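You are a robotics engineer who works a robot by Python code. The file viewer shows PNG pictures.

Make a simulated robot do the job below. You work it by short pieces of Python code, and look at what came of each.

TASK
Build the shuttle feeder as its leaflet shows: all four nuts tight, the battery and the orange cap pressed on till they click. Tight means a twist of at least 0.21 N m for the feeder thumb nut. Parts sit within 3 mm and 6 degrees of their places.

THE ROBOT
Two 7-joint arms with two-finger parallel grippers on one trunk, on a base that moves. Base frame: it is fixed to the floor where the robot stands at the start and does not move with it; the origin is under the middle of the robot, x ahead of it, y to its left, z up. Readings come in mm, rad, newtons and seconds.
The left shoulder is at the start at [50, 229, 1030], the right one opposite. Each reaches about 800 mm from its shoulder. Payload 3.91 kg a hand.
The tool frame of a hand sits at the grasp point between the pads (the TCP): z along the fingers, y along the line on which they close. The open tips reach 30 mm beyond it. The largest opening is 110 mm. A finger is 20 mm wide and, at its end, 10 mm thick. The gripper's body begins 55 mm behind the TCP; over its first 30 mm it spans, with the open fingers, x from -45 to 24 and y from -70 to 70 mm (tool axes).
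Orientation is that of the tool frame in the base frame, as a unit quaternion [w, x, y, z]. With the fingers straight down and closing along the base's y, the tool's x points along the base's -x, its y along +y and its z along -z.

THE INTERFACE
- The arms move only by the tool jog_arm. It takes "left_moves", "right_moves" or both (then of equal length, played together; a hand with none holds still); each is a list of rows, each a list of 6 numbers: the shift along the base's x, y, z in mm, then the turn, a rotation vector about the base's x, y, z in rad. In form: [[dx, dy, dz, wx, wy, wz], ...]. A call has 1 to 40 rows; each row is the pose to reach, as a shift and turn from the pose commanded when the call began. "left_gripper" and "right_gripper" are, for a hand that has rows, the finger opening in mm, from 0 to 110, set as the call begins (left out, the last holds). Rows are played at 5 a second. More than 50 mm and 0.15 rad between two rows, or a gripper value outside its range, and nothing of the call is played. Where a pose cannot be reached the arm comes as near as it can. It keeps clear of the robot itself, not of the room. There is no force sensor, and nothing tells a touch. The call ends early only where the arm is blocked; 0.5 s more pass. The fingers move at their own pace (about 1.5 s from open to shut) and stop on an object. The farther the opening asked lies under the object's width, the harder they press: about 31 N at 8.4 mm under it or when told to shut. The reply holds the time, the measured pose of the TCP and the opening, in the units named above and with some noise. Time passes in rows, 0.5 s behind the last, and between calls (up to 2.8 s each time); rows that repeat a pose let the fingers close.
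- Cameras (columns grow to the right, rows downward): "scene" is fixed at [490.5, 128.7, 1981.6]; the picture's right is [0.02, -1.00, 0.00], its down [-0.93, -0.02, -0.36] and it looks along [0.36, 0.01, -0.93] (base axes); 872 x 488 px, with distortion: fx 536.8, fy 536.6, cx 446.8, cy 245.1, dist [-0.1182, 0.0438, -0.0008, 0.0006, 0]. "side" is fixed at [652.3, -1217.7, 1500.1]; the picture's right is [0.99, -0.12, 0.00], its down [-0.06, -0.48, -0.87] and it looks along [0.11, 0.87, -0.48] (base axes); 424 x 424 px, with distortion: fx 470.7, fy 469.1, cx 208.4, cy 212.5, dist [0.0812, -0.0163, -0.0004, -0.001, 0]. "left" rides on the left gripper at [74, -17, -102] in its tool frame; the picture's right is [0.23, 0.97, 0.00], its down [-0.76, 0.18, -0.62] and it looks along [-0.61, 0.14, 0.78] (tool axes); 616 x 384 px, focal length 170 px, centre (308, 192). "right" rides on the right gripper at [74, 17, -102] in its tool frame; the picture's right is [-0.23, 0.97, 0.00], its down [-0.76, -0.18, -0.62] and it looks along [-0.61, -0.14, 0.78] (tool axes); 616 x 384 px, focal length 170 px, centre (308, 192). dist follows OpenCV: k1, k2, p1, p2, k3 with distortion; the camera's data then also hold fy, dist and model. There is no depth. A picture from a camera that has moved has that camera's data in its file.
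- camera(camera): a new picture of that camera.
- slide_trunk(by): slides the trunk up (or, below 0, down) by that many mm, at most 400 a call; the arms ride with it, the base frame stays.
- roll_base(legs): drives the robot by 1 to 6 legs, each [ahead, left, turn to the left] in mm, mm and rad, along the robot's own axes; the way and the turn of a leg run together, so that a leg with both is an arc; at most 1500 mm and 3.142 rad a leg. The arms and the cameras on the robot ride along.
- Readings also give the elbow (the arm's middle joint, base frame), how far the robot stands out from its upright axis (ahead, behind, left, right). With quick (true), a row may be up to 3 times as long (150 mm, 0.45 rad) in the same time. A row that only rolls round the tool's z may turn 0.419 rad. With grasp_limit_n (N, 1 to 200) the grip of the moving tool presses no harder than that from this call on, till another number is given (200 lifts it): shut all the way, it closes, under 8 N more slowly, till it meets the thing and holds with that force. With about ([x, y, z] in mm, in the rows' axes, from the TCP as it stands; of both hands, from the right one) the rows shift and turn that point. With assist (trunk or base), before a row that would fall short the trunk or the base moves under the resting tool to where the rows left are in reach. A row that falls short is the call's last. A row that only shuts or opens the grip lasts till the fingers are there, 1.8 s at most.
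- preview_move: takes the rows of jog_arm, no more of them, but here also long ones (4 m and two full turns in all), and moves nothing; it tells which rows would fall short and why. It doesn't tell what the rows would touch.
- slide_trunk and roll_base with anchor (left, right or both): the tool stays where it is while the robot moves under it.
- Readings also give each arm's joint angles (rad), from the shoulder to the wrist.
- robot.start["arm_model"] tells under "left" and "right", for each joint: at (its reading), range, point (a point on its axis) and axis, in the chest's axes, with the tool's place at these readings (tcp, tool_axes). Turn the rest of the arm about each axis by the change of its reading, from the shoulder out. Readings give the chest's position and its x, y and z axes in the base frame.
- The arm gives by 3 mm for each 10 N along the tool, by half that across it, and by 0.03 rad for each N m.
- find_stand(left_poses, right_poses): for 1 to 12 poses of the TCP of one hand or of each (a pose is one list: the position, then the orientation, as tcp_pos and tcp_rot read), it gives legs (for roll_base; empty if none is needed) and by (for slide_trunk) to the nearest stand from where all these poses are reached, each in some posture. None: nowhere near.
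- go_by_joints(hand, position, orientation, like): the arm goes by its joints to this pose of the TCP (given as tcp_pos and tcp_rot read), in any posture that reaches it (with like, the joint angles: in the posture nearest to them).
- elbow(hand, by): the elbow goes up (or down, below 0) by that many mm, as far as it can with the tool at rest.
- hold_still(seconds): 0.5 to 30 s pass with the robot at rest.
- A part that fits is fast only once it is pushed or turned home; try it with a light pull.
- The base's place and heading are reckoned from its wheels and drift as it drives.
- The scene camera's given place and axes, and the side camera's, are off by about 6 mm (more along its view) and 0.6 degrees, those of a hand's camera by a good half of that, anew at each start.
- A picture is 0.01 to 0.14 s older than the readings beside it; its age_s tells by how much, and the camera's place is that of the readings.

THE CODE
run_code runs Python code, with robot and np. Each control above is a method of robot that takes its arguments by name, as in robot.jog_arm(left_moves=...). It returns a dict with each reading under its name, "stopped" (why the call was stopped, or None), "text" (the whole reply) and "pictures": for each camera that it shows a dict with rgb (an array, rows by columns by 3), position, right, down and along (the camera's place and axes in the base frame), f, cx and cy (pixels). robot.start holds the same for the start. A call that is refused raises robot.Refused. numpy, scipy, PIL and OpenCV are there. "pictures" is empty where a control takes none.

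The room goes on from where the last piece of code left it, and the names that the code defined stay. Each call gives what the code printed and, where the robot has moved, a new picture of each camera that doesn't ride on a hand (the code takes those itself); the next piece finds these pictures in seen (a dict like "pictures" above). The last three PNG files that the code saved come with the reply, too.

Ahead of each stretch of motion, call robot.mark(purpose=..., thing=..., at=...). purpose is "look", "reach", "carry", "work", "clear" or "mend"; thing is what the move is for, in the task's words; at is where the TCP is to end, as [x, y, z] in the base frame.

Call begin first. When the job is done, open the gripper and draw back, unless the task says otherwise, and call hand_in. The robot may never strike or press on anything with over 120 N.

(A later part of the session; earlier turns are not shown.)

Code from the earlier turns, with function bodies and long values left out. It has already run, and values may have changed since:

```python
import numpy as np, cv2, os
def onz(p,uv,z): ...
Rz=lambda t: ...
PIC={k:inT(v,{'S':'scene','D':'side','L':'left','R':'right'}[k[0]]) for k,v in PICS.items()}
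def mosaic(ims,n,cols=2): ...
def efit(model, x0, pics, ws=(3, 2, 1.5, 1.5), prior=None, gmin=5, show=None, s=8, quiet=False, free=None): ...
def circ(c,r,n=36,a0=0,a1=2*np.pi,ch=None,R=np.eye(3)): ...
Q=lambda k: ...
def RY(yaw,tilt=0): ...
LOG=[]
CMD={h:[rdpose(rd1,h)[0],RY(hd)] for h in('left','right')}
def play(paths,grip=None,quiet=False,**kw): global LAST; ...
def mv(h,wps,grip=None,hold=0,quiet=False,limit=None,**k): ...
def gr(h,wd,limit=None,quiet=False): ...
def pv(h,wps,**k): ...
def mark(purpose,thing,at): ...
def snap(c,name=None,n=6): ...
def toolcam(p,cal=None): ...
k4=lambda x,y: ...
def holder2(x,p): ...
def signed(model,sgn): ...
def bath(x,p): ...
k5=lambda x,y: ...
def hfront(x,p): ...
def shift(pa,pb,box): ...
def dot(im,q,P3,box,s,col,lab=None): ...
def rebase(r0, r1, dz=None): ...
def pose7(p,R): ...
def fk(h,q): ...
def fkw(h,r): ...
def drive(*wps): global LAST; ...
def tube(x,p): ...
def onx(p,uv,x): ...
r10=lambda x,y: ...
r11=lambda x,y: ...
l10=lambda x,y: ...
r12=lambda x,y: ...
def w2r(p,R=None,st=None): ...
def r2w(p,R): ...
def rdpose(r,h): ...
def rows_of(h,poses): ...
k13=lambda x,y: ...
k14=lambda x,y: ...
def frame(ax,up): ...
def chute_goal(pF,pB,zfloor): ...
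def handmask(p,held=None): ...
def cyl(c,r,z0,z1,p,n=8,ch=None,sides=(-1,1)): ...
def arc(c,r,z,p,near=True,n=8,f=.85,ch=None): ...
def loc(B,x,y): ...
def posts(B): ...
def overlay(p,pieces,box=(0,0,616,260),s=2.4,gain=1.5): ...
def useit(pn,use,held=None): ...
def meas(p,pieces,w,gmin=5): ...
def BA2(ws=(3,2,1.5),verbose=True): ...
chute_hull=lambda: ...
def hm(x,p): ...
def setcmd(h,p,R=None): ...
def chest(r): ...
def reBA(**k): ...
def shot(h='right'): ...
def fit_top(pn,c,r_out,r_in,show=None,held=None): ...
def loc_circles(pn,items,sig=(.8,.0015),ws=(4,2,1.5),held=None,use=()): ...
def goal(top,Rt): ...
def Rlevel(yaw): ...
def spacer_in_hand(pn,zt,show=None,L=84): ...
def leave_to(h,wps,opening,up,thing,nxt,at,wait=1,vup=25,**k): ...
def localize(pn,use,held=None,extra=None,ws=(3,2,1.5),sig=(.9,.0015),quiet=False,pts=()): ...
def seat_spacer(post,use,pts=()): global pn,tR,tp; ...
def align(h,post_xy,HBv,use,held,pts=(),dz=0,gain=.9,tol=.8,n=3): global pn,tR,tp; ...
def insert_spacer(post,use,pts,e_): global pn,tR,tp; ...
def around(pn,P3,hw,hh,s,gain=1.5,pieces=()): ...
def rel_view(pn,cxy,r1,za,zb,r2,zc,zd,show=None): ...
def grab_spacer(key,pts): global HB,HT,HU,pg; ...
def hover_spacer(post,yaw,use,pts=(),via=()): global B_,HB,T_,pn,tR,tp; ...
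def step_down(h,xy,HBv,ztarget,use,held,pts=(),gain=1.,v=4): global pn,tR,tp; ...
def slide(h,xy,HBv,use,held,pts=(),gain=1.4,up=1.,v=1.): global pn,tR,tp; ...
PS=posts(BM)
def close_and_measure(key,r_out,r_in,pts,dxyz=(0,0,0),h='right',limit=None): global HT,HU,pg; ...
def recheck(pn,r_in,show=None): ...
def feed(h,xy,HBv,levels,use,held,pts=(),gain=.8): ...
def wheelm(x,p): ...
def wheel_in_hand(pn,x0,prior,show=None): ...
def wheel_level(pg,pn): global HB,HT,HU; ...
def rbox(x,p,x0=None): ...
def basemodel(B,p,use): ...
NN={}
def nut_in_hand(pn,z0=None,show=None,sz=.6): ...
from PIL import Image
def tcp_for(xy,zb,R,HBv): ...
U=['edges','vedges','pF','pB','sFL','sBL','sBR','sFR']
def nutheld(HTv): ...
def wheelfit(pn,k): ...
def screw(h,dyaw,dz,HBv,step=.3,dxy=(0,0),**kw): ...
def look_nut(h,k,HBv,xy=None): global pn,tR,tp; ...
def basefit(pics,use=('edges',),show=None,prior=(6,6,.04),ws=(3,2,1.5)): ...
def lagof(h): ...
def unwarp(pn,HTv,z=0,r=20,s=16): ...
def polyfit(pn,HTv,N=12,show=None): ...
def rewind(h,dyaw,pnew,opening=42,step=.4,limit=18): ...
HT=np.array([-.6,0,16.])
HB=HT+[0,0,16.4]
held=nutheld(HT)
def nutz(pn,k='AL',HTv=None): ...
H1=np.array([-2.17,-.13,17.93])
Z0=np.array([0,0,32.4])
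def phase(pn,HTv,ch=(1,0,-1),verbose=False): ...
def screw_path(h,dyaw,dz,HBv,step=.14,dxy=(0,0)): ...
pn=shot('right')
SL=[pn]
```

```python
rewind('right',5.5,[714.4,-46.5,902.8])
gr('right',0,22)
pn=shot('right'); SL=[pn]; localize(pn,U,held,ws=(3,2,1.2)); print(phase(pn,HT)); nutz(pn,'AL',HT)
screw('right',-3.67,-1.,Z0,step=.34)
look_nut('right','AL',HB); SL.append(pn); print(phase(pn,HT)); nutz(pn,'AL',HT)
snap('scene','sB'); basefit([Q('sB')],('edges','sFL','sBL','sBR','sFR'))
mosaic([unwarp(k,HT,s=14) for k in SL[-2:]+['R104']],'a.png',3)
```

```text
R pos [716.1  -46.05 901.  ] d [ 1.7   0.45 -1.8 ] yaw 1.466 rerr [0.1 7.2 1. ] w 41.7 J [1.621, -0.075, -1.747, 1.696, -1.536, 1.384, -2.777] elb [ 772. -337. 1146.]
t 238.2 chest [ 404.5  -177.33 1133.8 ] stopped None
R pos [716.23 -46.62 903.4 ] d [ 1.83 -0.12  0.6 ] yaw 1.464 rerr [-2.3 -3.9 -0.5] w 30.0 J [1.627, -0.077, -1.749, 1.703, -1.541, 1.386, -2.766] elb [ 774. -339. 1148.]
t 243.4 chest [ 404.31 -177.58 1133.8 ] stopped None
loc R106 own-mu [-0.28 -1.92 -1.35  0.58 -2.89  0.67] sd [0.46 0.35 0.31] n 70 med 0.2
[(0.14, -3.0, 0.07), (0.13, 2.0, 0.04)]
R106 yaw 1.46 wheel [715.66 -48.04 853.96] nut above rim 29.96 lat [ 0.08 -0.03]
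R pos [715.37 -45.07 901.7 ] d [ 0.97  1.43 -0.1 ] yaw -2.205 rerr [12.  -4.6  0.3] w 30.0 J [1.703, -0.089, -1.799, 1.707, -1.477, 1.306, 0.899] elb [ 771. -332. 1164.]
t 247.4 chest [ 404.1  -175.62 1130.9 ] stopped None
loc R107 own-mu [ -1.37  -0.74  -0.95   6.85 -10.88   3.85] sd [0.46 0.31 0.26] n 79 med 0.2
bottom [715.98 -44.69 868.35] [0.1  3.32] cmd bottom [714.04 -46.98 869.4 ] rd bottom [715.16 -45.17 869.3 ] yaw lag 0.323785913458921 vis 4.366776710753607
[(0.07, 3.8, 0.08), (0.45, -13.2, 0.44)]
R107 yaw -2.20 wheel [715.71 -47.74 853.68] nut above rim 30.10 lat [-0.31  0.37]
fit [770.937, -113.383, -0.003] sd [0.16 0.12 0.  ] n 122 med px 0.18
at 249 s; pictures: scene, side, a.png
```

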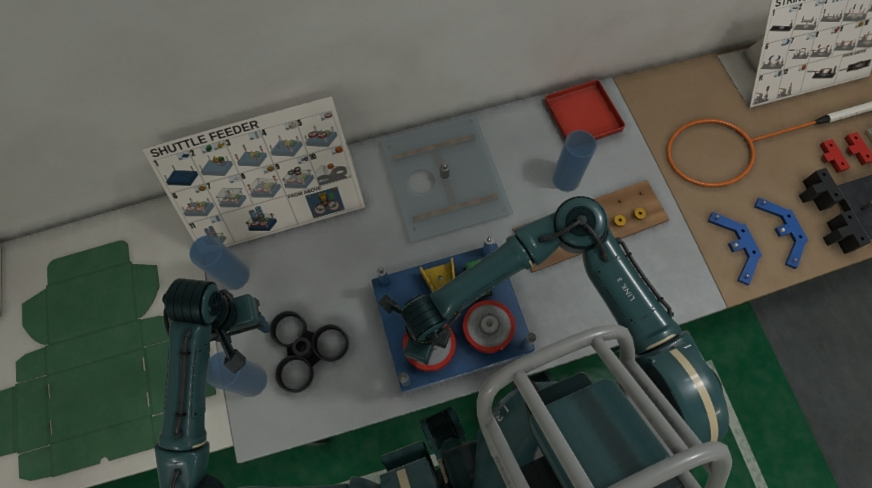

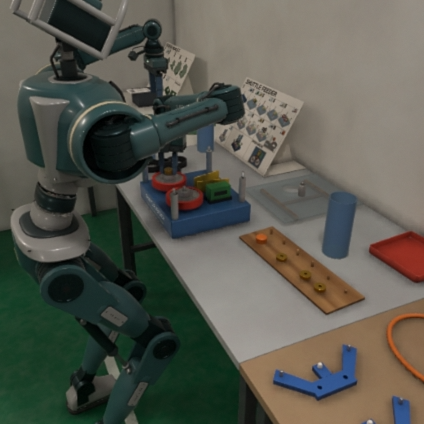

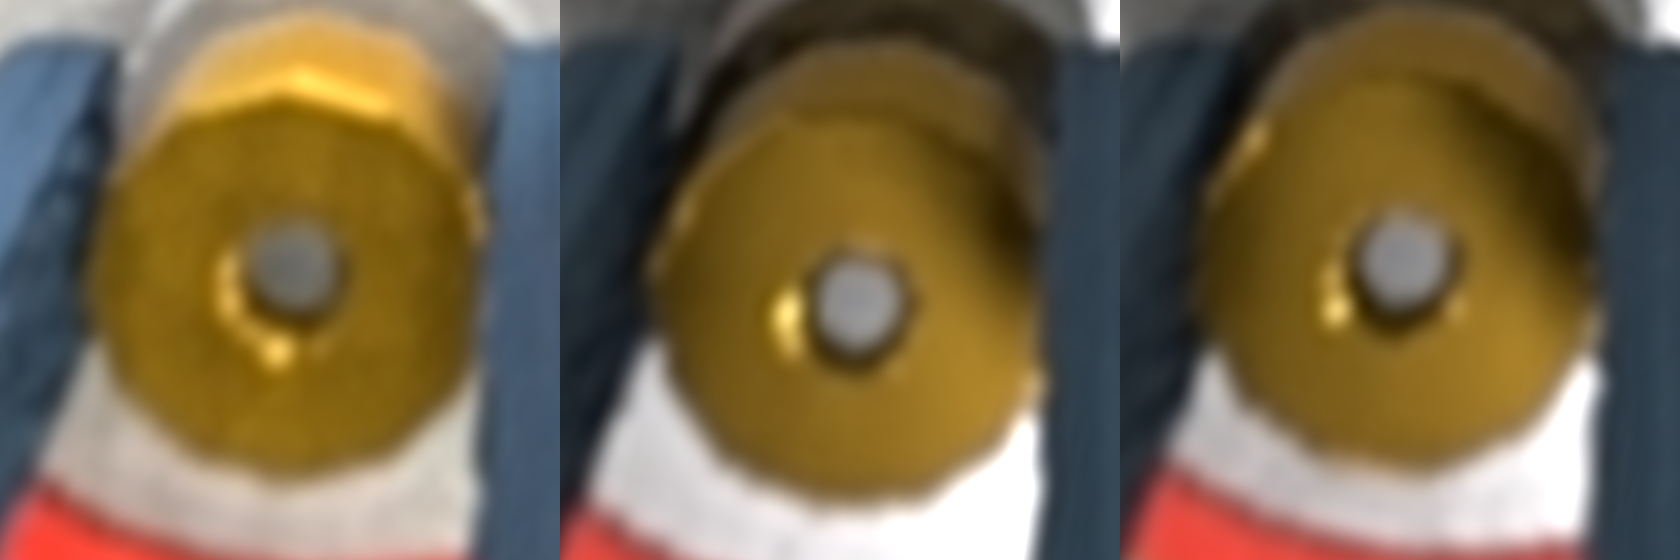

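```python
for r,c in LOG[-3:]: print(r['text']); print()
pn=shot('right'); localize(pn,U,held,ws=(3,2,1.2)); 
H2=HT+[-2.2,.9,0]
print(phase('R107',H2),phase(pn,H2)); nutz(pn,'AL',H2)
snap('side','dB',12)
mosaic([around(k,np.r_[PS['AL'],875],45,40,8,1.3) for k in ['R104','R106',pn]]+[around('dB',np.r_[PS['AL'],875],25,25,13,1.6)],'a.png',2)
```

```text
time: 238.2
left_tcp_pos: [671.9, 494.2, 1069.9]
left_tcp_rot: [0.0, -0.154, 0.988, -0.001]
left_width: 59.9
left_joint angles: [1.831, 1.281, -1.482, 1.717, 1.7, -1.892, 0.389]
left_elbow: [384.8, 497.5, 1163.7]
right_tcp_pos: [694.6, 175.2, 901.0]
right_tcp_rot: [0.003, 0.777, -0.629, -0.002]
right_width: 41.7
right_joint angles: [1.621, -0.075, -1.747, 1.696, -1.536, 1.384, -2.777]
right_elbow: [838.4, -83.7, 1146.0]
right joints allow a turn about the tool's z of: [5.76, -0.175]
trunk travel left (down, up): [-352.0, 151.0]
robot x, y, heading: [438.5, -44.7, 0.382]
stands out: [463.0, 295.0, 580.0, 295.0]
chest position: [439.4, -44.6, 1133.8]
chest axes: [[0.9281, 0.3724, 0.0], [-0.3724, 0.9281, 0.0], [0.0, 0.0, 1.0]]

time: 243.4
left_tcp_pos: [671.8, 493.9, 1070.1]
left_tcp_rot: [0.0, -0.154, 0.988, -0.001]
left_width: 59.9
left_joint angles: [1.831, 1.281, -1.482, 1.717, 1.7, -1.892, 0.389]
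left_elbow: [384.8, 497.5, 1163.7]
right_tcp_pos: [694.9, 174.7, 903.4]
right_tcp_rot: [-0.001, 0.777, -0.63, 0.002]
right_width: 30.0
right_joint angles: [1.627, -0.077, -1.749, 1.703, -1.541, 1.386, -2.766]
right_elbow: [840.8, -84.5, 1148.4]
right joints allow a turn about the tool's z of: [5.76, -0.175]
trunk travel left (down, up): [-352.0, 151.0]
robot x, y, heading: [438.5, -44.8, 0.382]
stands out: [462.0, 295.0, 580.0, 295.0]
chest position: [439.3, -44.9, 1133.8]
chest axes: [[0.9281, 0.3724, 0.0003], [-0.3724, 0.9281, 0.0003], [-0.0001, -0.0004, 1.0]]

time: 247.4
left_tcp_pos: [671.8, 494.6, 1069.6]
left_tcp_rot: [0.0, -0.154, 0.988, -0.001]
left_width: 59.9
left_joint angles: [1.838, 1.278, -1.478, 1.712, 1.703, -1.902, 0.389]
left_elbow: [389.7, 496.0, 1159.1]
right_tcp_pos: [693.6, 175.9, 901.7]
right_tcp_rot: [-0.005, 0.811, 0.586, 0.004]
right_width: 30.0
right_joint angles: [1.703, -0.089, -1.799, 1.707, -1.477, 1.306, 0.899]
right_elbow: [835.4, -79.7, 1163.9]
right joints allow a turn about the tool's z of: [2.094, -3.84]
trunk travel left (down, up): [-352.0, 151.0]
robot x, y, heading: [438.5, -44.8, 0.382]
stands out: [463.0, 295.0, 580.0, 295.0]
chest position: [438.5, -43.1, 1130.9]
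chest axes: [[0.9281, 0.3724, -0.0001], [-0.3724, 0.9281, -0.0005], [-0.0001, 0.0005, 1.0]]

loc R108 own-mu [-1.04 -0.   -0.32  3.12 -8.08  2.25] sd [0.46 0.31 0.25] n 79 med 0.24
[(0.13, 9.2, 0.07), (0.56, 10.7, 0.45)] [(0.14, 10.3, 0.09), (0.32, 10.2, 0.32)]
R108 yaw -2.20 wheel [715.88 -47.89 853.49] nut above rim 30.12 lat [-0.39  0.46]
at 252 s; pictures: a.png
```

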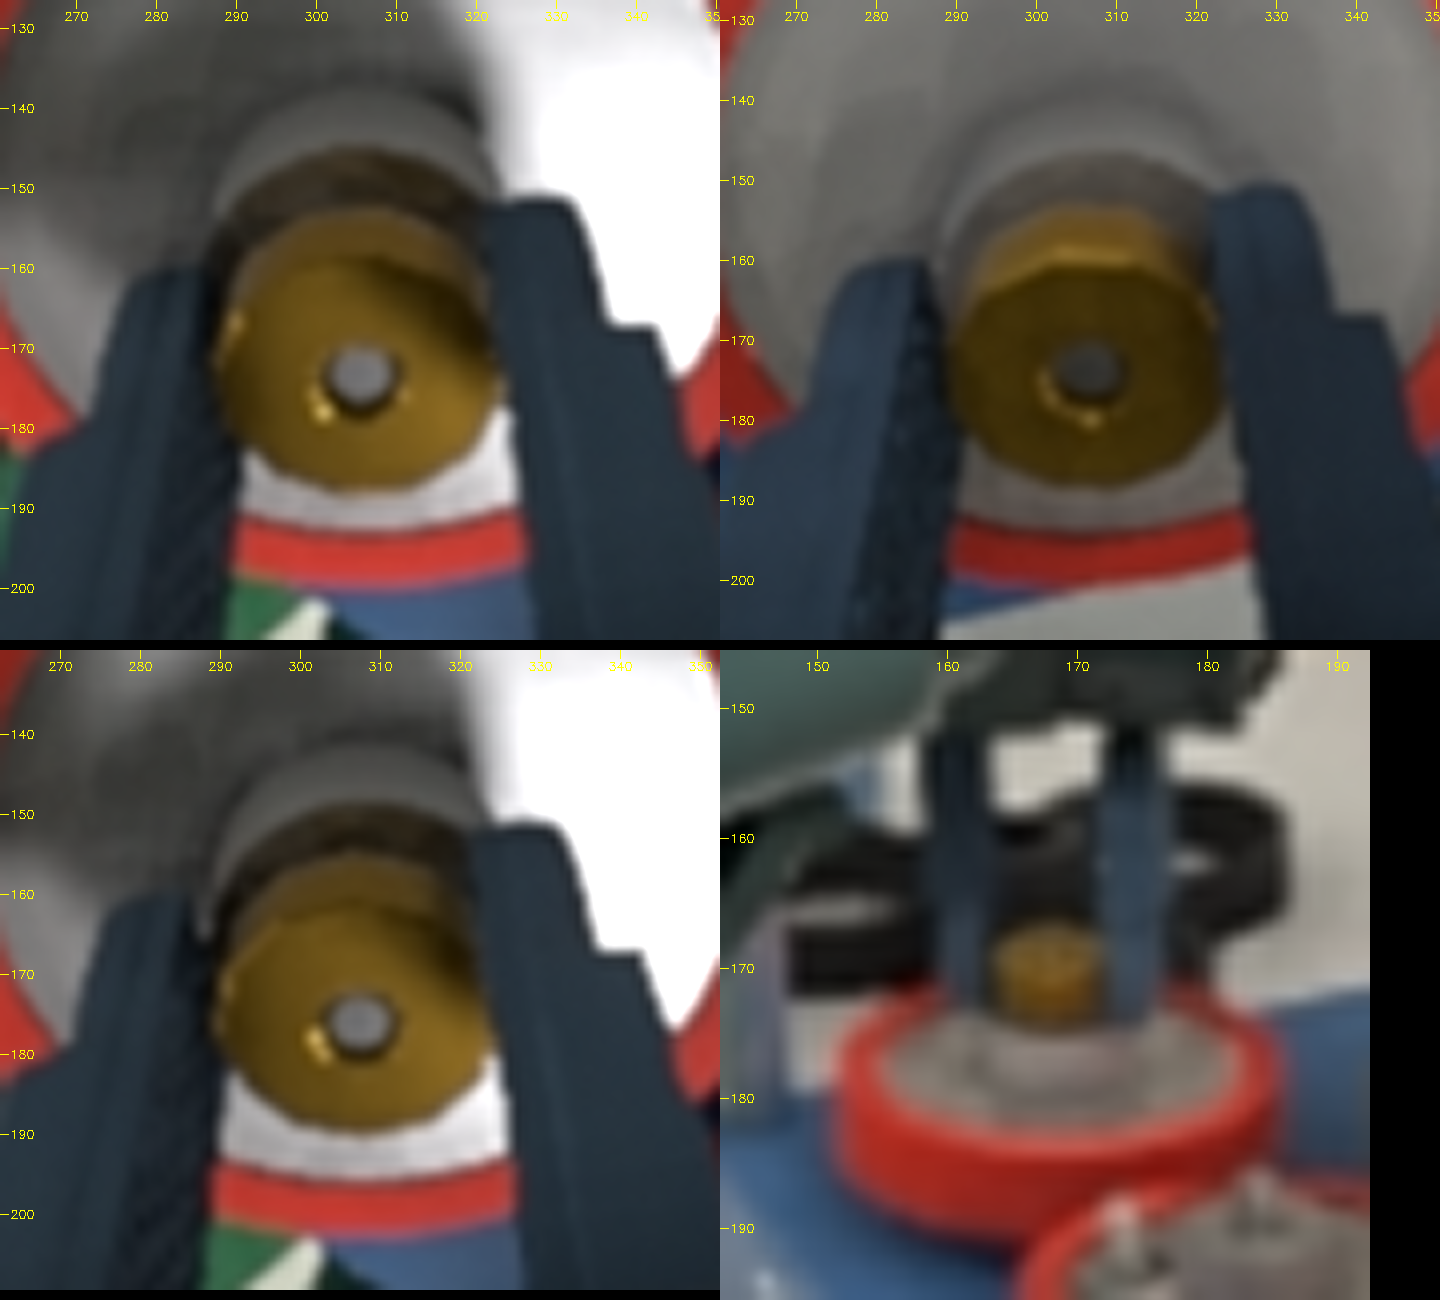

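```python
mark('mend','thumb nut',[714.4,-46.5,906.3])
rewind('right',3.67,[714.4,-46.5,906.5])
mark('work','thumb nut',[714.4,-46.5,905.5])
gr('right',0,22)
HT=np.array([-.3,0,19.5]); HB=HT+[0,0,16.4]; held=nutheld(HT)
pn=shot('right'); SL=[pn]; print(localize(pn,U,held,ws=(3,2,1.2))[0]); print(phase(pn,HT)); nutz(pn,'AL',HT)
screw('right',-1.83,-.5,Z0,step=.3)
look_nut('right','AL',HB); SL.append(pn); print(phase(pn,HT)); nutz(pn,'AL',HT)
snap('scene','sB'); basefit([Q('sB')],('edges','sFL','sBL','sBR','sFR'))
mosaic([unwarp(k,HT,s=14) for k in SL[-2:]],'a.png',2)
```

```text
R pos [715.92 -47.25 905.4 ] d [ 1.52 -0.75 -1.1 ] yaw 1.469 rerr [3.4 2.2 3.9] w 42.3 J [1.634, -0.072, -1.742, 1.705, -1.531, 1.384, -2.777] elb [ 773. -336. 1150.]
t 254.8 chest [ 403.82 -175.85 1131.6 ] stopped None
R pos [715.35 -47.06 902.7 ] d [ 0.95 -0.56 -3.8 ] yaw 1.466 rerr [2.3 3.9 1. ] w 28.9 J [1.632, -0.072, -1.742, 1.705, -1.529, 1.384, -2.773] elb [ 773. -336. 1150.]
t 255.7 chest [ 403.72 -175.82 1131.6 ] stopped None
loc R109 own-mu [-0.03 -1.62 -0.37  1.23 -4.96 -0.24] sd [0.44 0.4  0.3 ] n 69 med 0.18
[715.3  -48.61 903.14]
[(0.14, 11.0, 0.05), (0.09, 13.2, 0.17)]
R109 yaw 1.47 wheel [715.11 -47.91 853.29] nut above rim 30.02 lat [ 0.71 -0.27]
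R pos [715.45 -47.41 903.2 ] d [ 1.05 -0.91 -2.8 ] yaw -0.358 rerr [ 1.9 -0.7  6.5] w 28.9 J [1.672, -0.079, -1.768, 1.709, -1.497, 1.354, -0.948] elb [ 772. -338. 1158.]
t 258.2 chest [ 403.67 -176.95 1130.4 ] stopped None
loc R110 own-mu [-0.64 -1.99  1.37  7.69 -6.83 -0.36] sd [0.32 0.56 0.59] n 77 med 0.15
bottom [715.64 -48.03 870.  ] [-0.24 -0.02] cmd bottom [714.68 -46.61 870.1 ] rd bottom [715.75 -47.45 867.3 ] yaw lag 6.5033318563884315 vis 7.654593529979739
[(0.19, 9.6, 0.07), (0.16, 9.4, 0.34)]
R110 yaw -0.36 wheel [715.09 -47.71 856.07] nut above rim 30.60 lat [-0.07 -0.1 ]
fit [771.025, -113.525, -0.002] sd [0.16 0.13 0.  ] n 115 med px 0.18
at 258 s; pictures: scene, side, a.png
```

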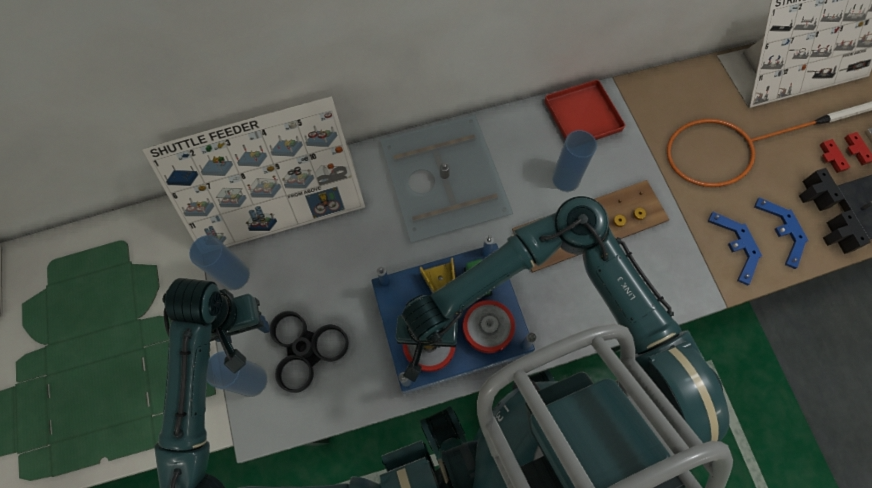

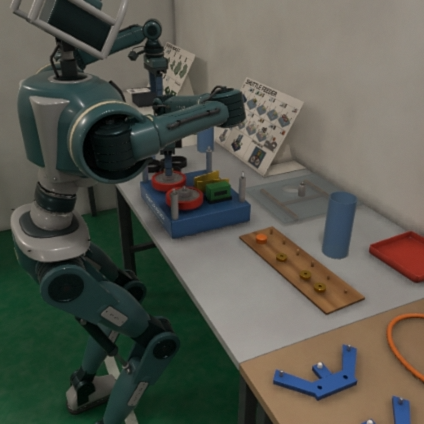

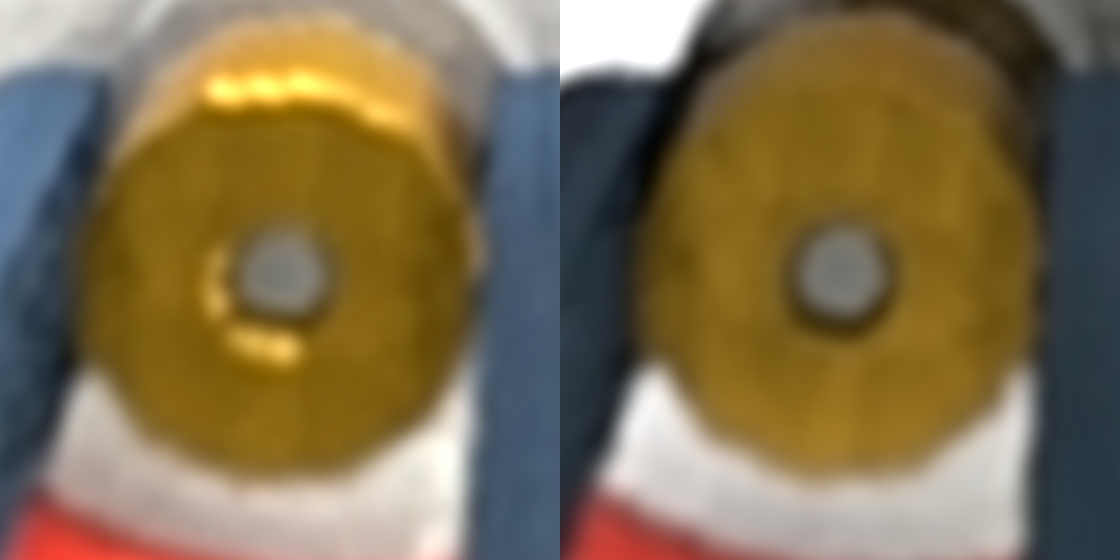

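```python
screw('right',-1.83,-.8,Z0,step=.3)
look_nut('right','AL',HB); SL.append(pn); print(phase(pn,HT)); nutz(pn,'AL',HT)
snap('scene','sB'); basefit([Q('sB')],('edges','sFL','sBL','sBR','sFR'))
mosaic([unwarp(k,HT,s=14) for k in ['R95','R104','R108',pn]],'a.png',2)
```

```text
R pos [715.38 -47.29 904.3 ] d [ 0.98 -0.79 -0.9 ] yaw -2.199 rerr [-1.3 -2.5 -4.1] w 29.2 J [1.71, -0.089, -1.798, 1.705, -1.463, 1.316, 0.888] elb [ 769. -333. 1166.]
t 260.4 chest [ 403.42 -177.08 1130.5 ] stopped None
loc R111 own-mu [ 0.57 -0.79 -0.25 10.85 -1.12  5.69] sd [0.47 0.44 0.28] n 69 med 0.23
bottom [716.24 -47.4  868.24] [0.36 0.6 ] cmd bottom [714.22 -46.74 869.3 ] rd bottom [715.3  -47.57 868.4 ] yaw lag -4.091946162381954 vis 3.3419574292293417
[(0.14, -4.4, 0.05), (0.19, -1.4, 0.26)]
R111 yaw -2.19 wheel [715.36 -47.78 853.52] nut above rim 29.52 lat [ 0.33 -0.4 ]
fit [770.966, -113.387, -0.003] sd [0.16 0.11 0.  ] n 123 med px 0.18
at 260 s; pictures: scene, side, a.png
```

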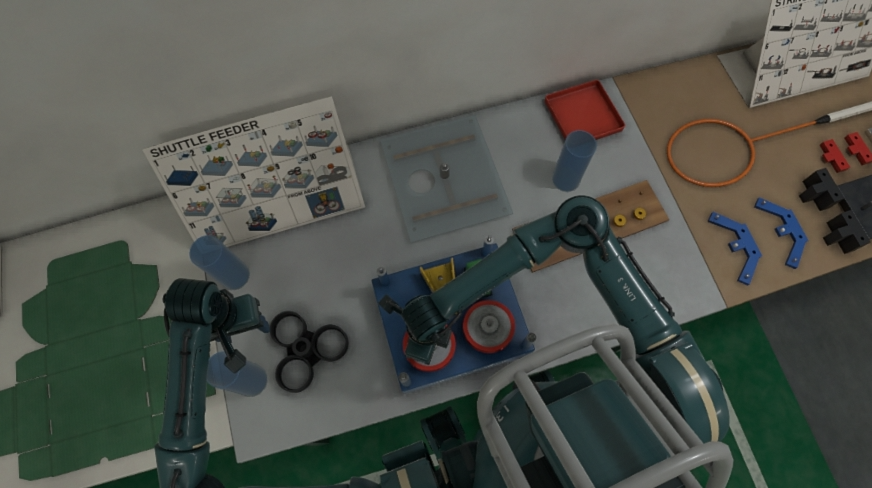

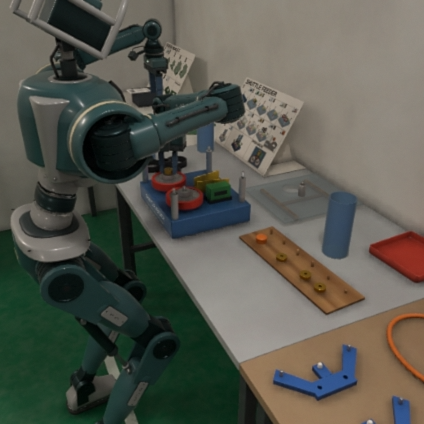

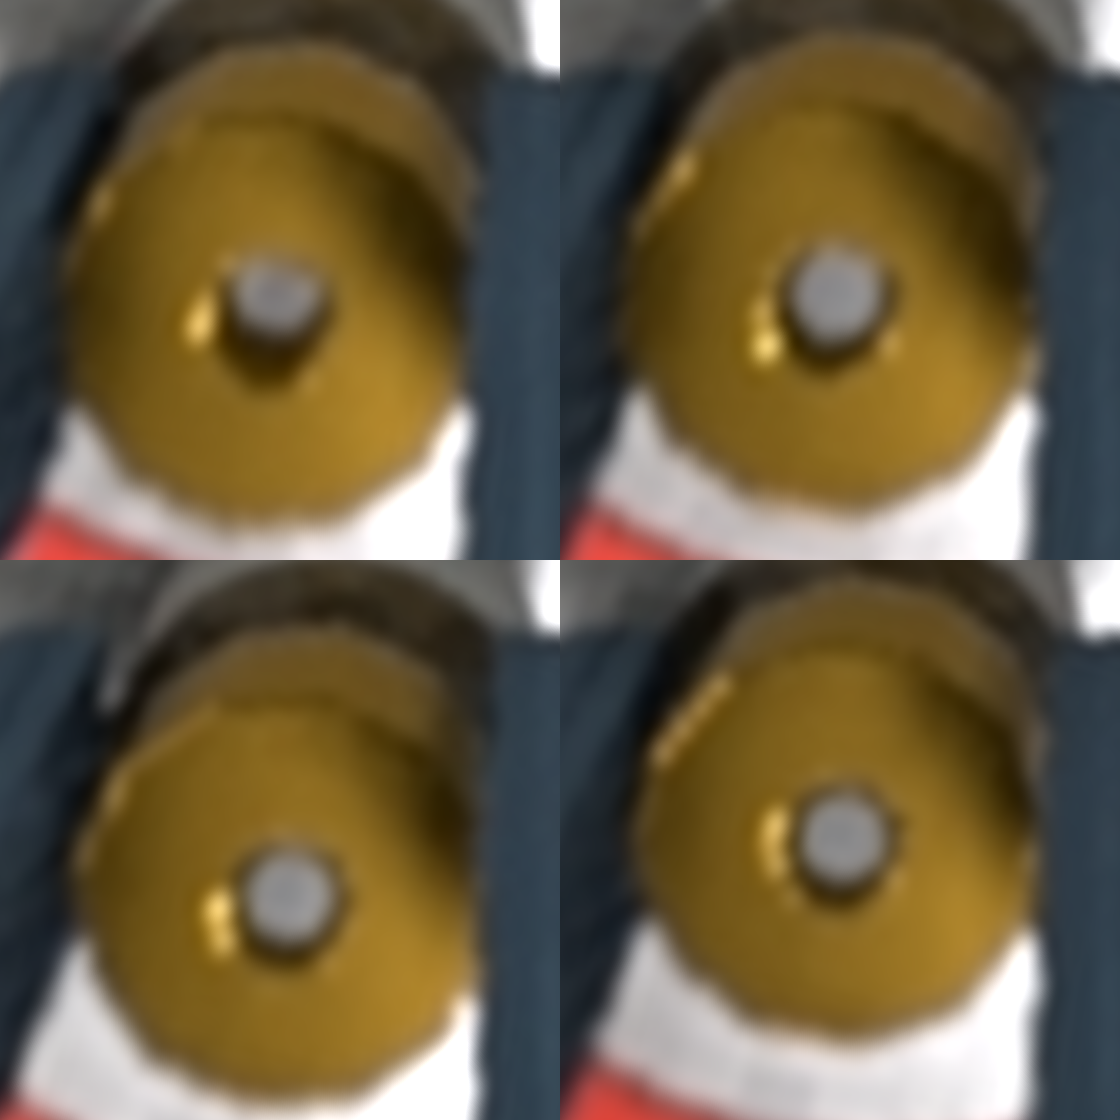

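```python
p0,R0_=CMD['right']
play({'right':[(p0,R0_),(p0,Rz(-.06)@R0_),(p0,Rz(-.12)@R0_),(p0,Rz(-.18)@R0_)]},{'right':0},grasp_limit_n=200)
look_nut('right','AL',HB); SL.append(pn); print(phase(pn,HT)); nutz(pn,'AL',HT)
snap('scene','sB'); basefit([Q('sB')],('edges','sFL','sBL','sBR','sFR'))
mosaic([unwarp(k,HT,s=14) for k in SL[-2:]],'a.png',2)
```

```text
R pos [715.48 -47.32 904.1 ] d [ 1.08 -0.82 -1.1 ] yaw -2.377 rerr [ 2.4 -1.5 -1.6] w 27.8 J [1.714, -0.089, -1.803, 1.705, -1.459, 1.311, 1.066] elb [ 767. -333. 1172.]
t 262.0 chest [ 403.42 -177.08 1130.5 ] stopped None
loc R112 own-mu [ 1.09 -0.38  0.59  1.73 -0.39  2.96] sd [0.32 0.27 0.24] n 70 med 0.24
bottom [716.27 -47.2  869.07] [0.39 0.8 ] cmd bottom [714.18 -46.71 869.3 ] rd bottom [715.31 -47.44 868.2 ] yaw lag -1.6291564431035044 vis 3.0521807148901563
[(0.12, 14.1, 0.06), (0.06, -5.5, 0.22)]
R112 yaw -2.37 wheel [715.29 -47.57 854.63] nut above rim 29.21 lat [ 0.16 -0.27]
fit [770.97, -113.373, -0.003] sd [0.16 0.11 0.  ] n 123 med px 0.17
at 262 s; pictures: scene, side, a.png
```

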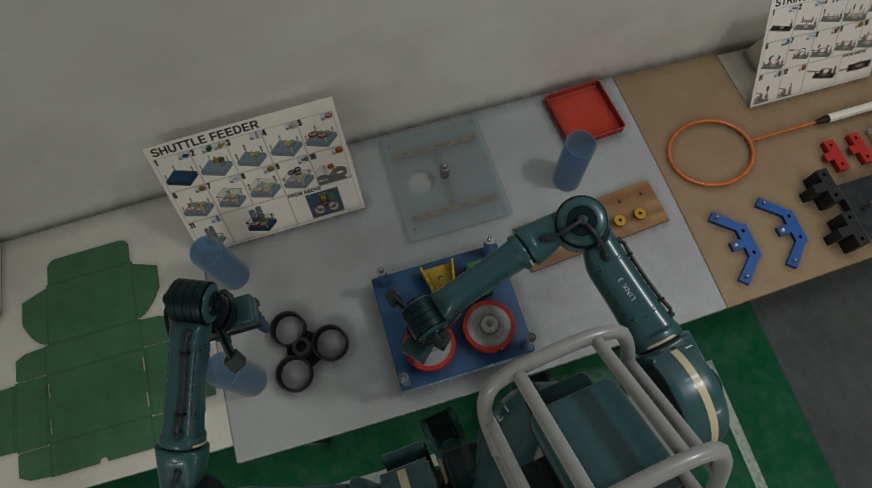

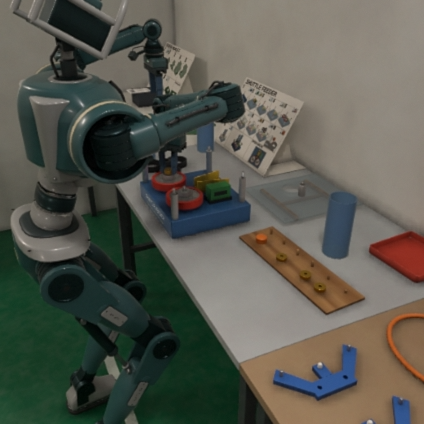

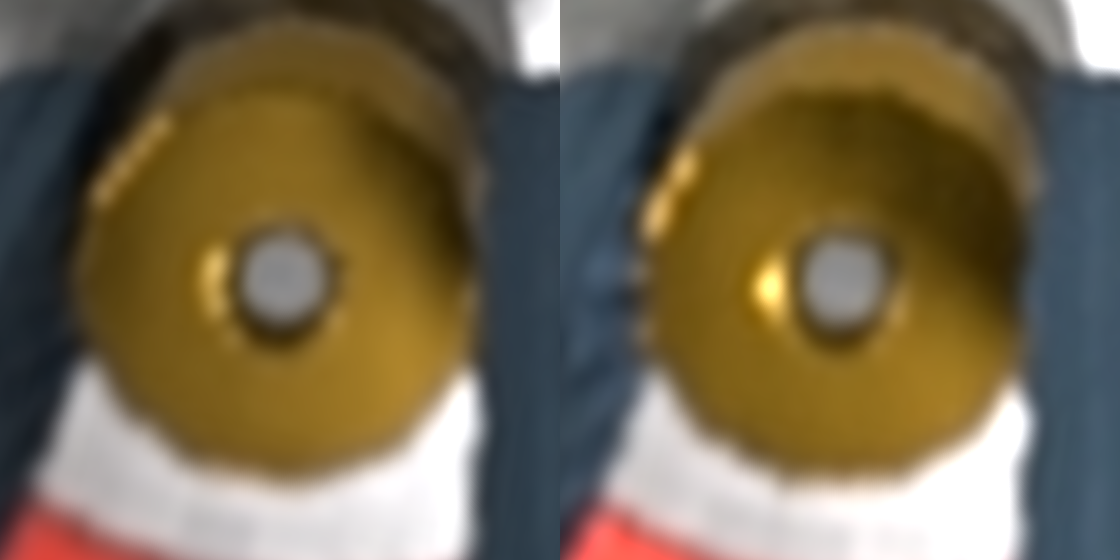

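```python
p0,R0_=CMD['right']
play({'right':[(p0,Rz(-.06)@R0_),(p0,Rz(-.13)@R0_)]})
look_nut('right','AL',HB); SL.append(pn); print(phase(pn,HT)); nutz(pn,'AL',HT)
snap('scene','sB'); basefit([Q('sB')],('edges','sFL','sBL','sBR','sFR'))
mosaic([unwarp(k,HT,s=14) for k in SL[-3:]],'a.png',3)
```

```text
R pos [715.57 -47.35 903.9 ] d [ 1.17 -0.85 -1.3 ] yaw -2.489 rerr [ 2.3 -1.7 16.5] w 27.3 J [1.717, -0.091, -1.805, 1.707, -1.459, 1.307, 1.18] elb [ 767. -333. 1172.]
t 262.8 chest [ 403.42 -177.08 1130.5 ] stopped None
loc R113 own-mu [0.22 0.29 0.52 0.86 0.55 9.73] sd [0.32 0.24 0.22] n 65 med 0.21
bottom [716.23 -47.16 868.88] [0.35 0.84] cmd bottom [714.16 -46.68 869.3 ] rd bottom [715.39 -47.45 868.  ] yaw lag 16.46180710914677 vis 26.735272962750436
[(0.17, 8.6, 0.04), (0.24, 0.6, 0.18)]
R113 yaw -2.48 wheel [715.1  -47.49 854.87] nut above rim 28.92 lat [ 0.02 -0.04]
fit [770.959, -113.341, -0.003] sd [0.16 0.12 0.  ] n 123 med px 0.17
at 263 s; pictures: scene, side, a.png
```

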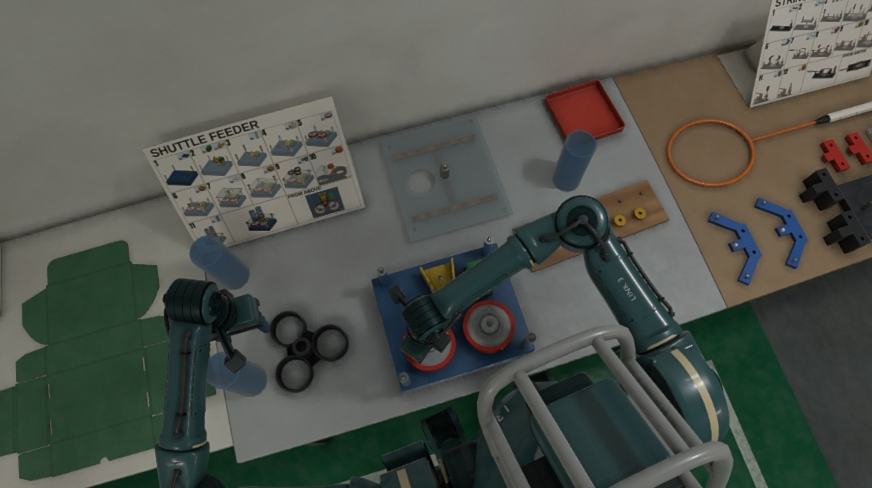

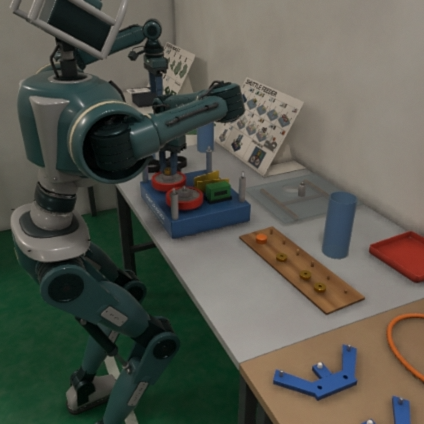

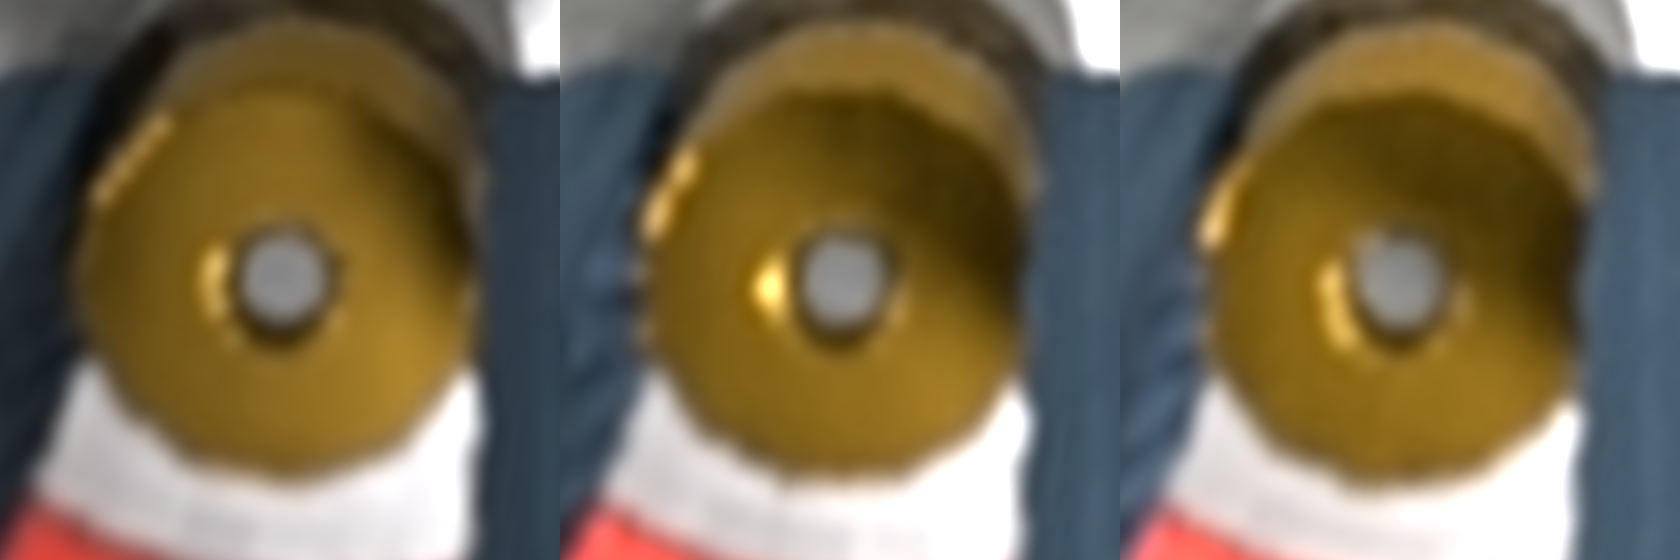

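```python
print(NN)
q=Q('R82'); q.pop('mask',None)
est={}
for k,uv in [('n2',(254.5,184.5)),('n3',(161,201)),('n4',(106.5,206.5))]:
    P=onz(q,uv,779.6); est[k]=P; print(k,P)
print('cap',onz(q,(377.5,174),780))
n2=est['n2']; Rn=RY(-.35)
p0,R0_=CMD['right']
wps=[(np.r_[770,-200,975],RY(-1.7)),(np.r_[n2[:2]+[-12,25],915],RY(-.55)),(np.r_[n2[:2]+[-1.5,.5],832],Rn,30)]
pv('right',[(p0+[0,0,40],None)]+wps)
```

```text
{'n3': array([ 879.63, -585.48,  779.71]), 'n4': array([ 881.93, -642.  ,  779.72]), 'n2': array([ 867.87, -493.33,  779.68]), 'n1': array([ 861.15, -443.87,  779.78])}
n2 [ 870.44 -488.69  779.6 ]
n3 [ 882.42 -580.84  779.6 ]
n4 [ 885.09 -637.09  779.6 ]
cap [ 867.5  -384.53  780.  ]
every row is in reach
at 263 s; pictures: scene, side
```

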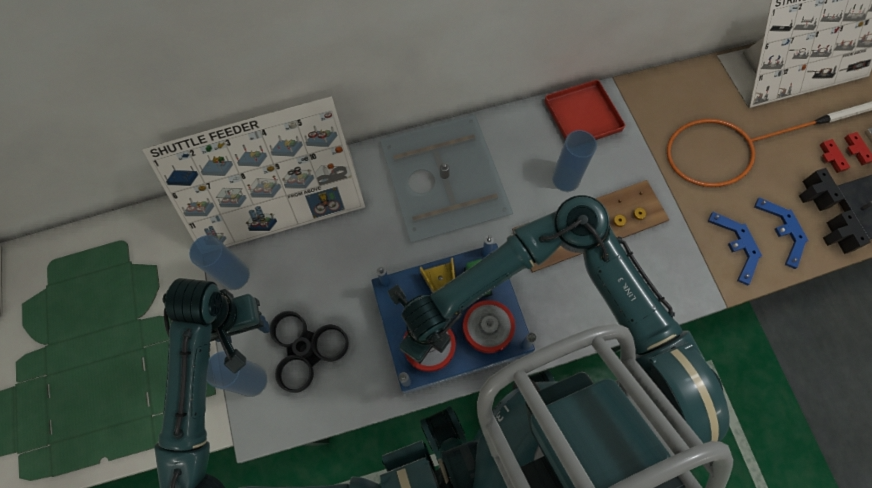

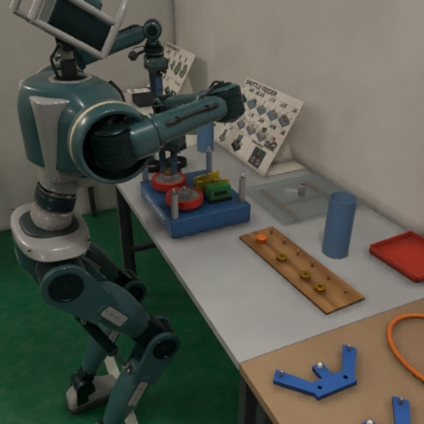

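```python
leave_to('right',wps,46,45,'thumb nut','thumb nut',np.r_[n2[:2],800],rnd=40)
pn=shot('right'); x,o=fit_top(pn,n2,14.7,3.9,show='a.png')
Image.fromarray(overlay(Q(pn),[])).save('b.png')
```

```text
R pos [ 867.85 -489.54  830.2 ] d [-1.09 -1.36 -1.8 ] yaw -0.348 rerr [ 1.2 -2.5  1.5] w 46.3 J [1.529, 1.114, -1.881, 1.744, -1.653, 1.229, -2.079] elb [ 642. -661. 1119.]
t 268.0 chest [ 403.98 -176.64 1134.  ] stopped None
fit [868.703, -490.007, 14.791, 3.944] sd [0.07 0.08 0.07 0.07] n 52 med px 0.09
in tool [-0.64 -0.34 50.43] tcp [ 868.03 -489.48  830.03]
at 268 s; pictures: scene, side, a.png, b.png
```

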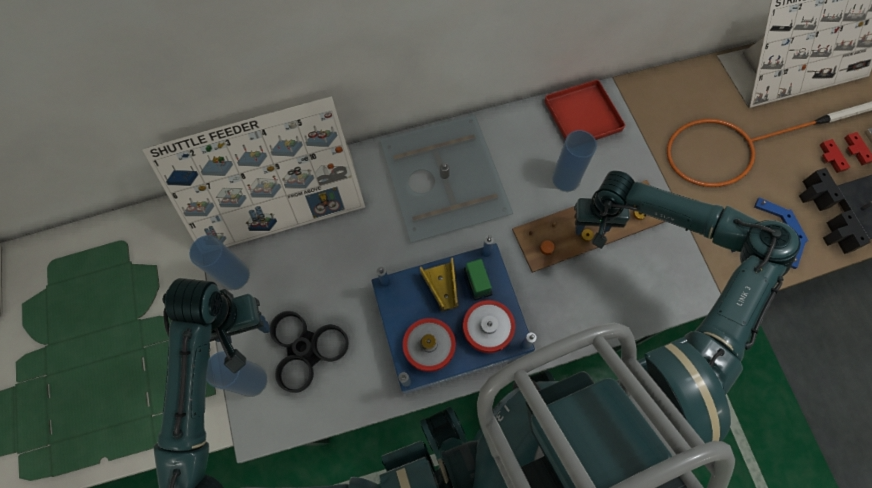

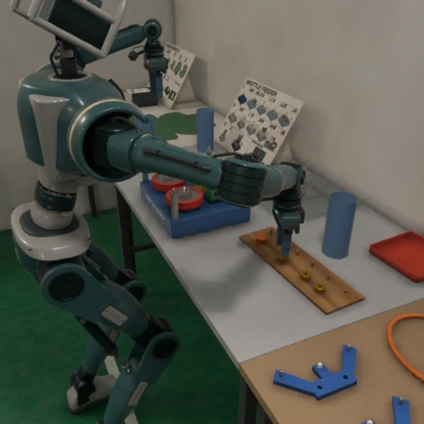

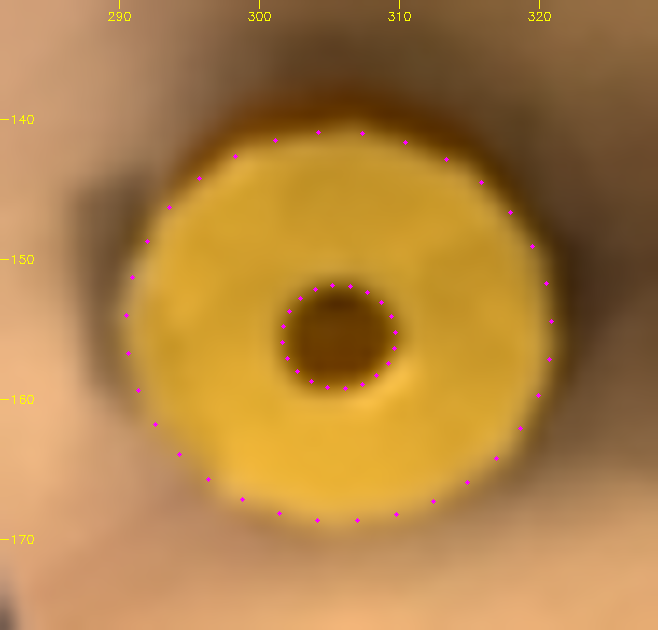

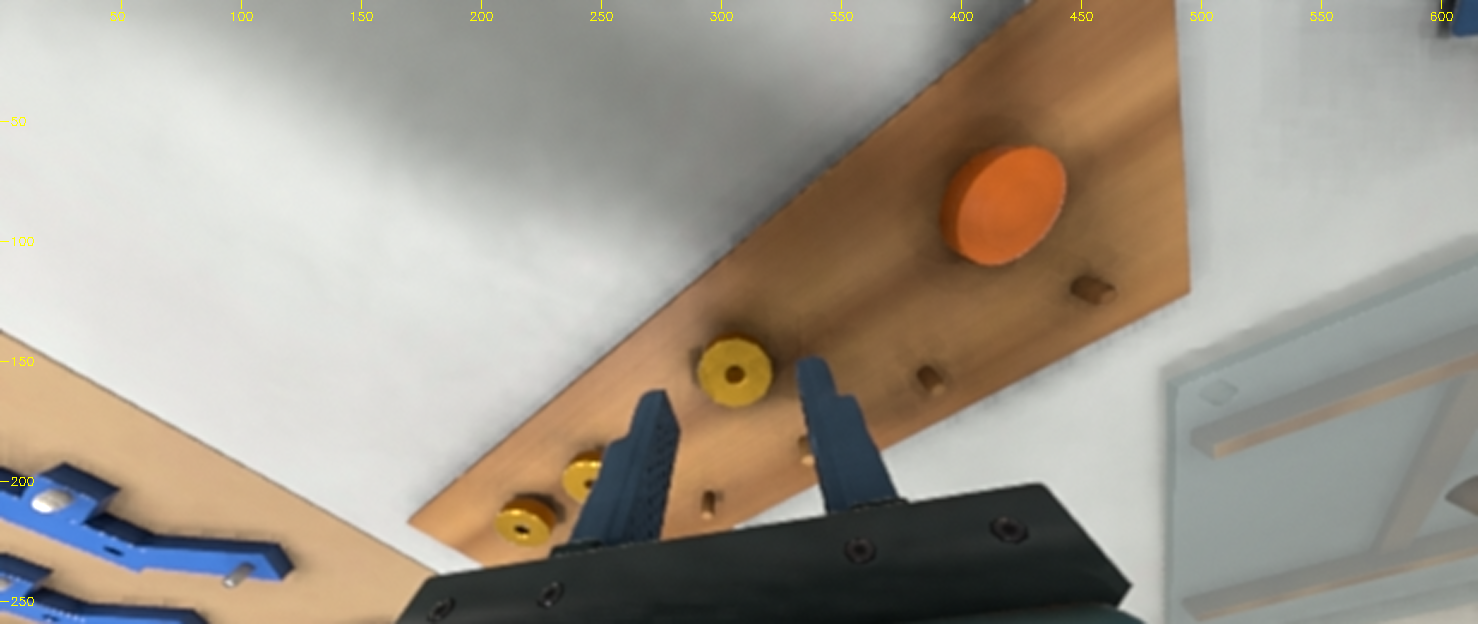

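```python
p0=CMD['right'][0]
mv('right',[(p0+[.4,-.3,-18],None,14),(p0+[.4,-.3,-28.4],None,8)],rnd=3)
pn=shot('right'); x,o=fit_top(pn,np.r_[x[:2],779.6],14.7,3.9)
gr('right',0,22)
pg=shot('right'); HT=nut_in_hand(pg,None,show='a.png',sz=.3); print(HT)
```

```text
R pos [ 870.47 -488.92  803.5 ] d [ 1.13 -0.44 -0.1 ] yaw -0.348 rerr [ 1.2 -2.5  1.5] w 46.3 J [1.47, 1.08, -1.892, 1.693, -1.676, 1.168, -2.082] elb [ 646. -656. 1113.]
t 269.1 chest [ 404.11 -176.57 1134.  ] stopped None
fit [870.338, -490.25, 15.079, 4.042] sd [0.07 0.06 0.06 0.06] n 51 med px 0.08
in tool [ 1.38 -1.78 23.75] tcp [ 872.13 -489.03  803.35]
R pos [ 870.31 -489.08  803.6 ] d [ 0.97 -0.6   0.  ] yaw -0.350 rerr [ 0.   0.  -0.5] w 27.5 J [1.47, 1.082, -1.892, 1.695, -1.676, 1.168, -2.082] elb [ 646. -656. 1113.]
t 270.3 chest [ 404.11 -176.57 1134.  ] stopped None
fit [0.993, -0.332, 23.93, 4.088] sd [0.2  0.09 0.3  0.06] n 38 med px 0.09
[ 0.99 -0.33 23.93]
at 270 s; pictures: scene, side, a.png
```

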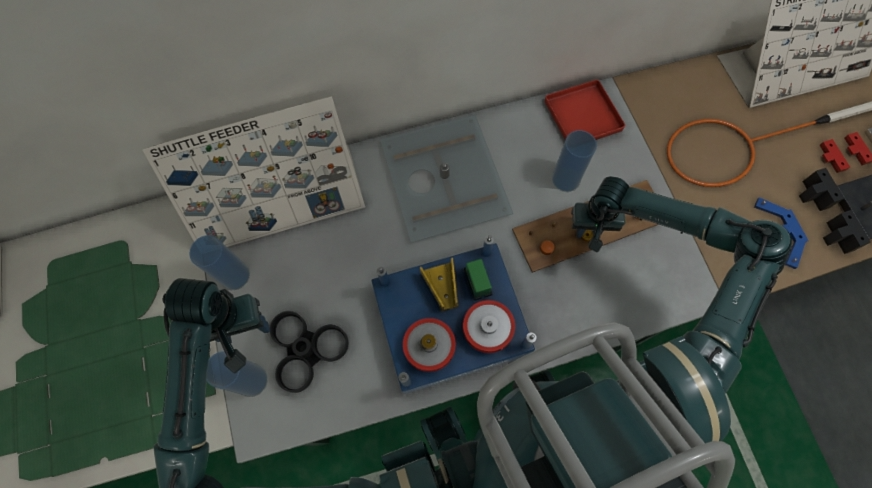

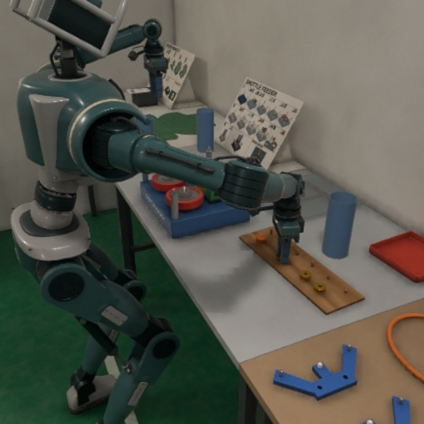

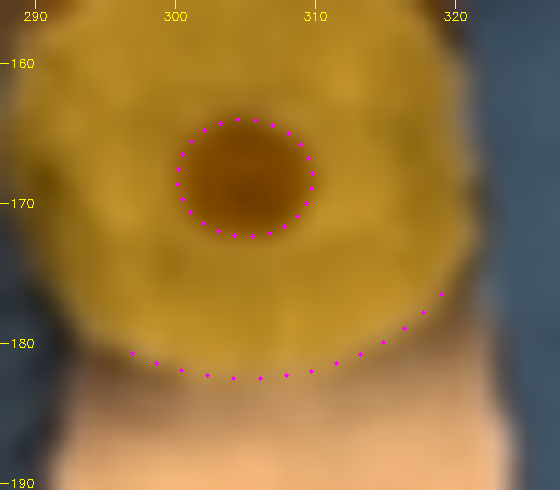

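```python
def gon(c,r,ph,a0,a1,n=24):
    t=a0+(a1-a0)*(np.arange(n)+.5)/n; k=np.round((t-ph-np.pi/12)/(np.pi/6)); m=ph+np.pi/12+k*np.pi/6; rr=r*np.cos(np.pi/12)/np.cos(t-m)
    return (np.array(c)+np.c_[rr*np.cos(t),rr*np.sin(t),0*t],np.c_[-np.sin(m),np.cos(m),0*t],None)
def nutfit(pn,c0,r=None,show=None,full=False,sz=3):
    tq=toolcam(PIC[pn]); tq.pop('mask',None); ph=np.radians(phase(pn,np.array(c0))[0][1])
    arcs=[(0,2*np.pi,60)] if full else [(np.pi-.9,np.pi+.9,24),(-.9,.9,24)]
    return efit(lambda x,p:[gon(x[:3],x[3],x[4],*a) for a in arcs]+[circ(x[:3],x[5],16)],[*c0,r or 15,ph,4],[tq],ws=(2.5,1.5,1.2),prior=[3,2,.001 if r is None else sz,1 if r is None else .001,.1,.2],show=show)
xa=nutfit('R82',H1,show='a.png')
print(pn,pg)
nutfit('R114',[-.64,-.34,50.43],full=True)
nutfit(pn,[1.38,-1.78,23.75],full=True)
nutfit(pg,HT)
xb=nutfit(pg,HT,xa[3],show='b.png')
```

```text
fit [-2.08, -0.166, 17.93, 15.318, -0.093, 3.969] sd [0.05 0.07 0.   0.05 0.02 0.07] n 64 med px 0.06
R115 R116
fit [-0.611, -0.3, 50.43, 15.13, 0.119, 3.946] sd [0.07 0.07 0.   0.07 0.03 0.08] n 76 med px 0.21
fit [1.392, -1.789, 23.75, 15.433, 0.309, 4.04] sd [0.05 0.05 0.   0.04 0.02 0.07] n 76 med px 0.07
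fit [1.117, -0.411, 23.93, 15.326, -0.14, 4.076] sd [0.05 0.08 0.   0.05 0.02 0.08] n 64 med px 0.08
fit [1.157, -0.401, 23.861, 15.318, -0.14, 4.074] sd [0.23 0.09 0.43 0.   0.02 0.08] n 64 med px 0.08
at 270 s; pictures: a.png, b.png
```

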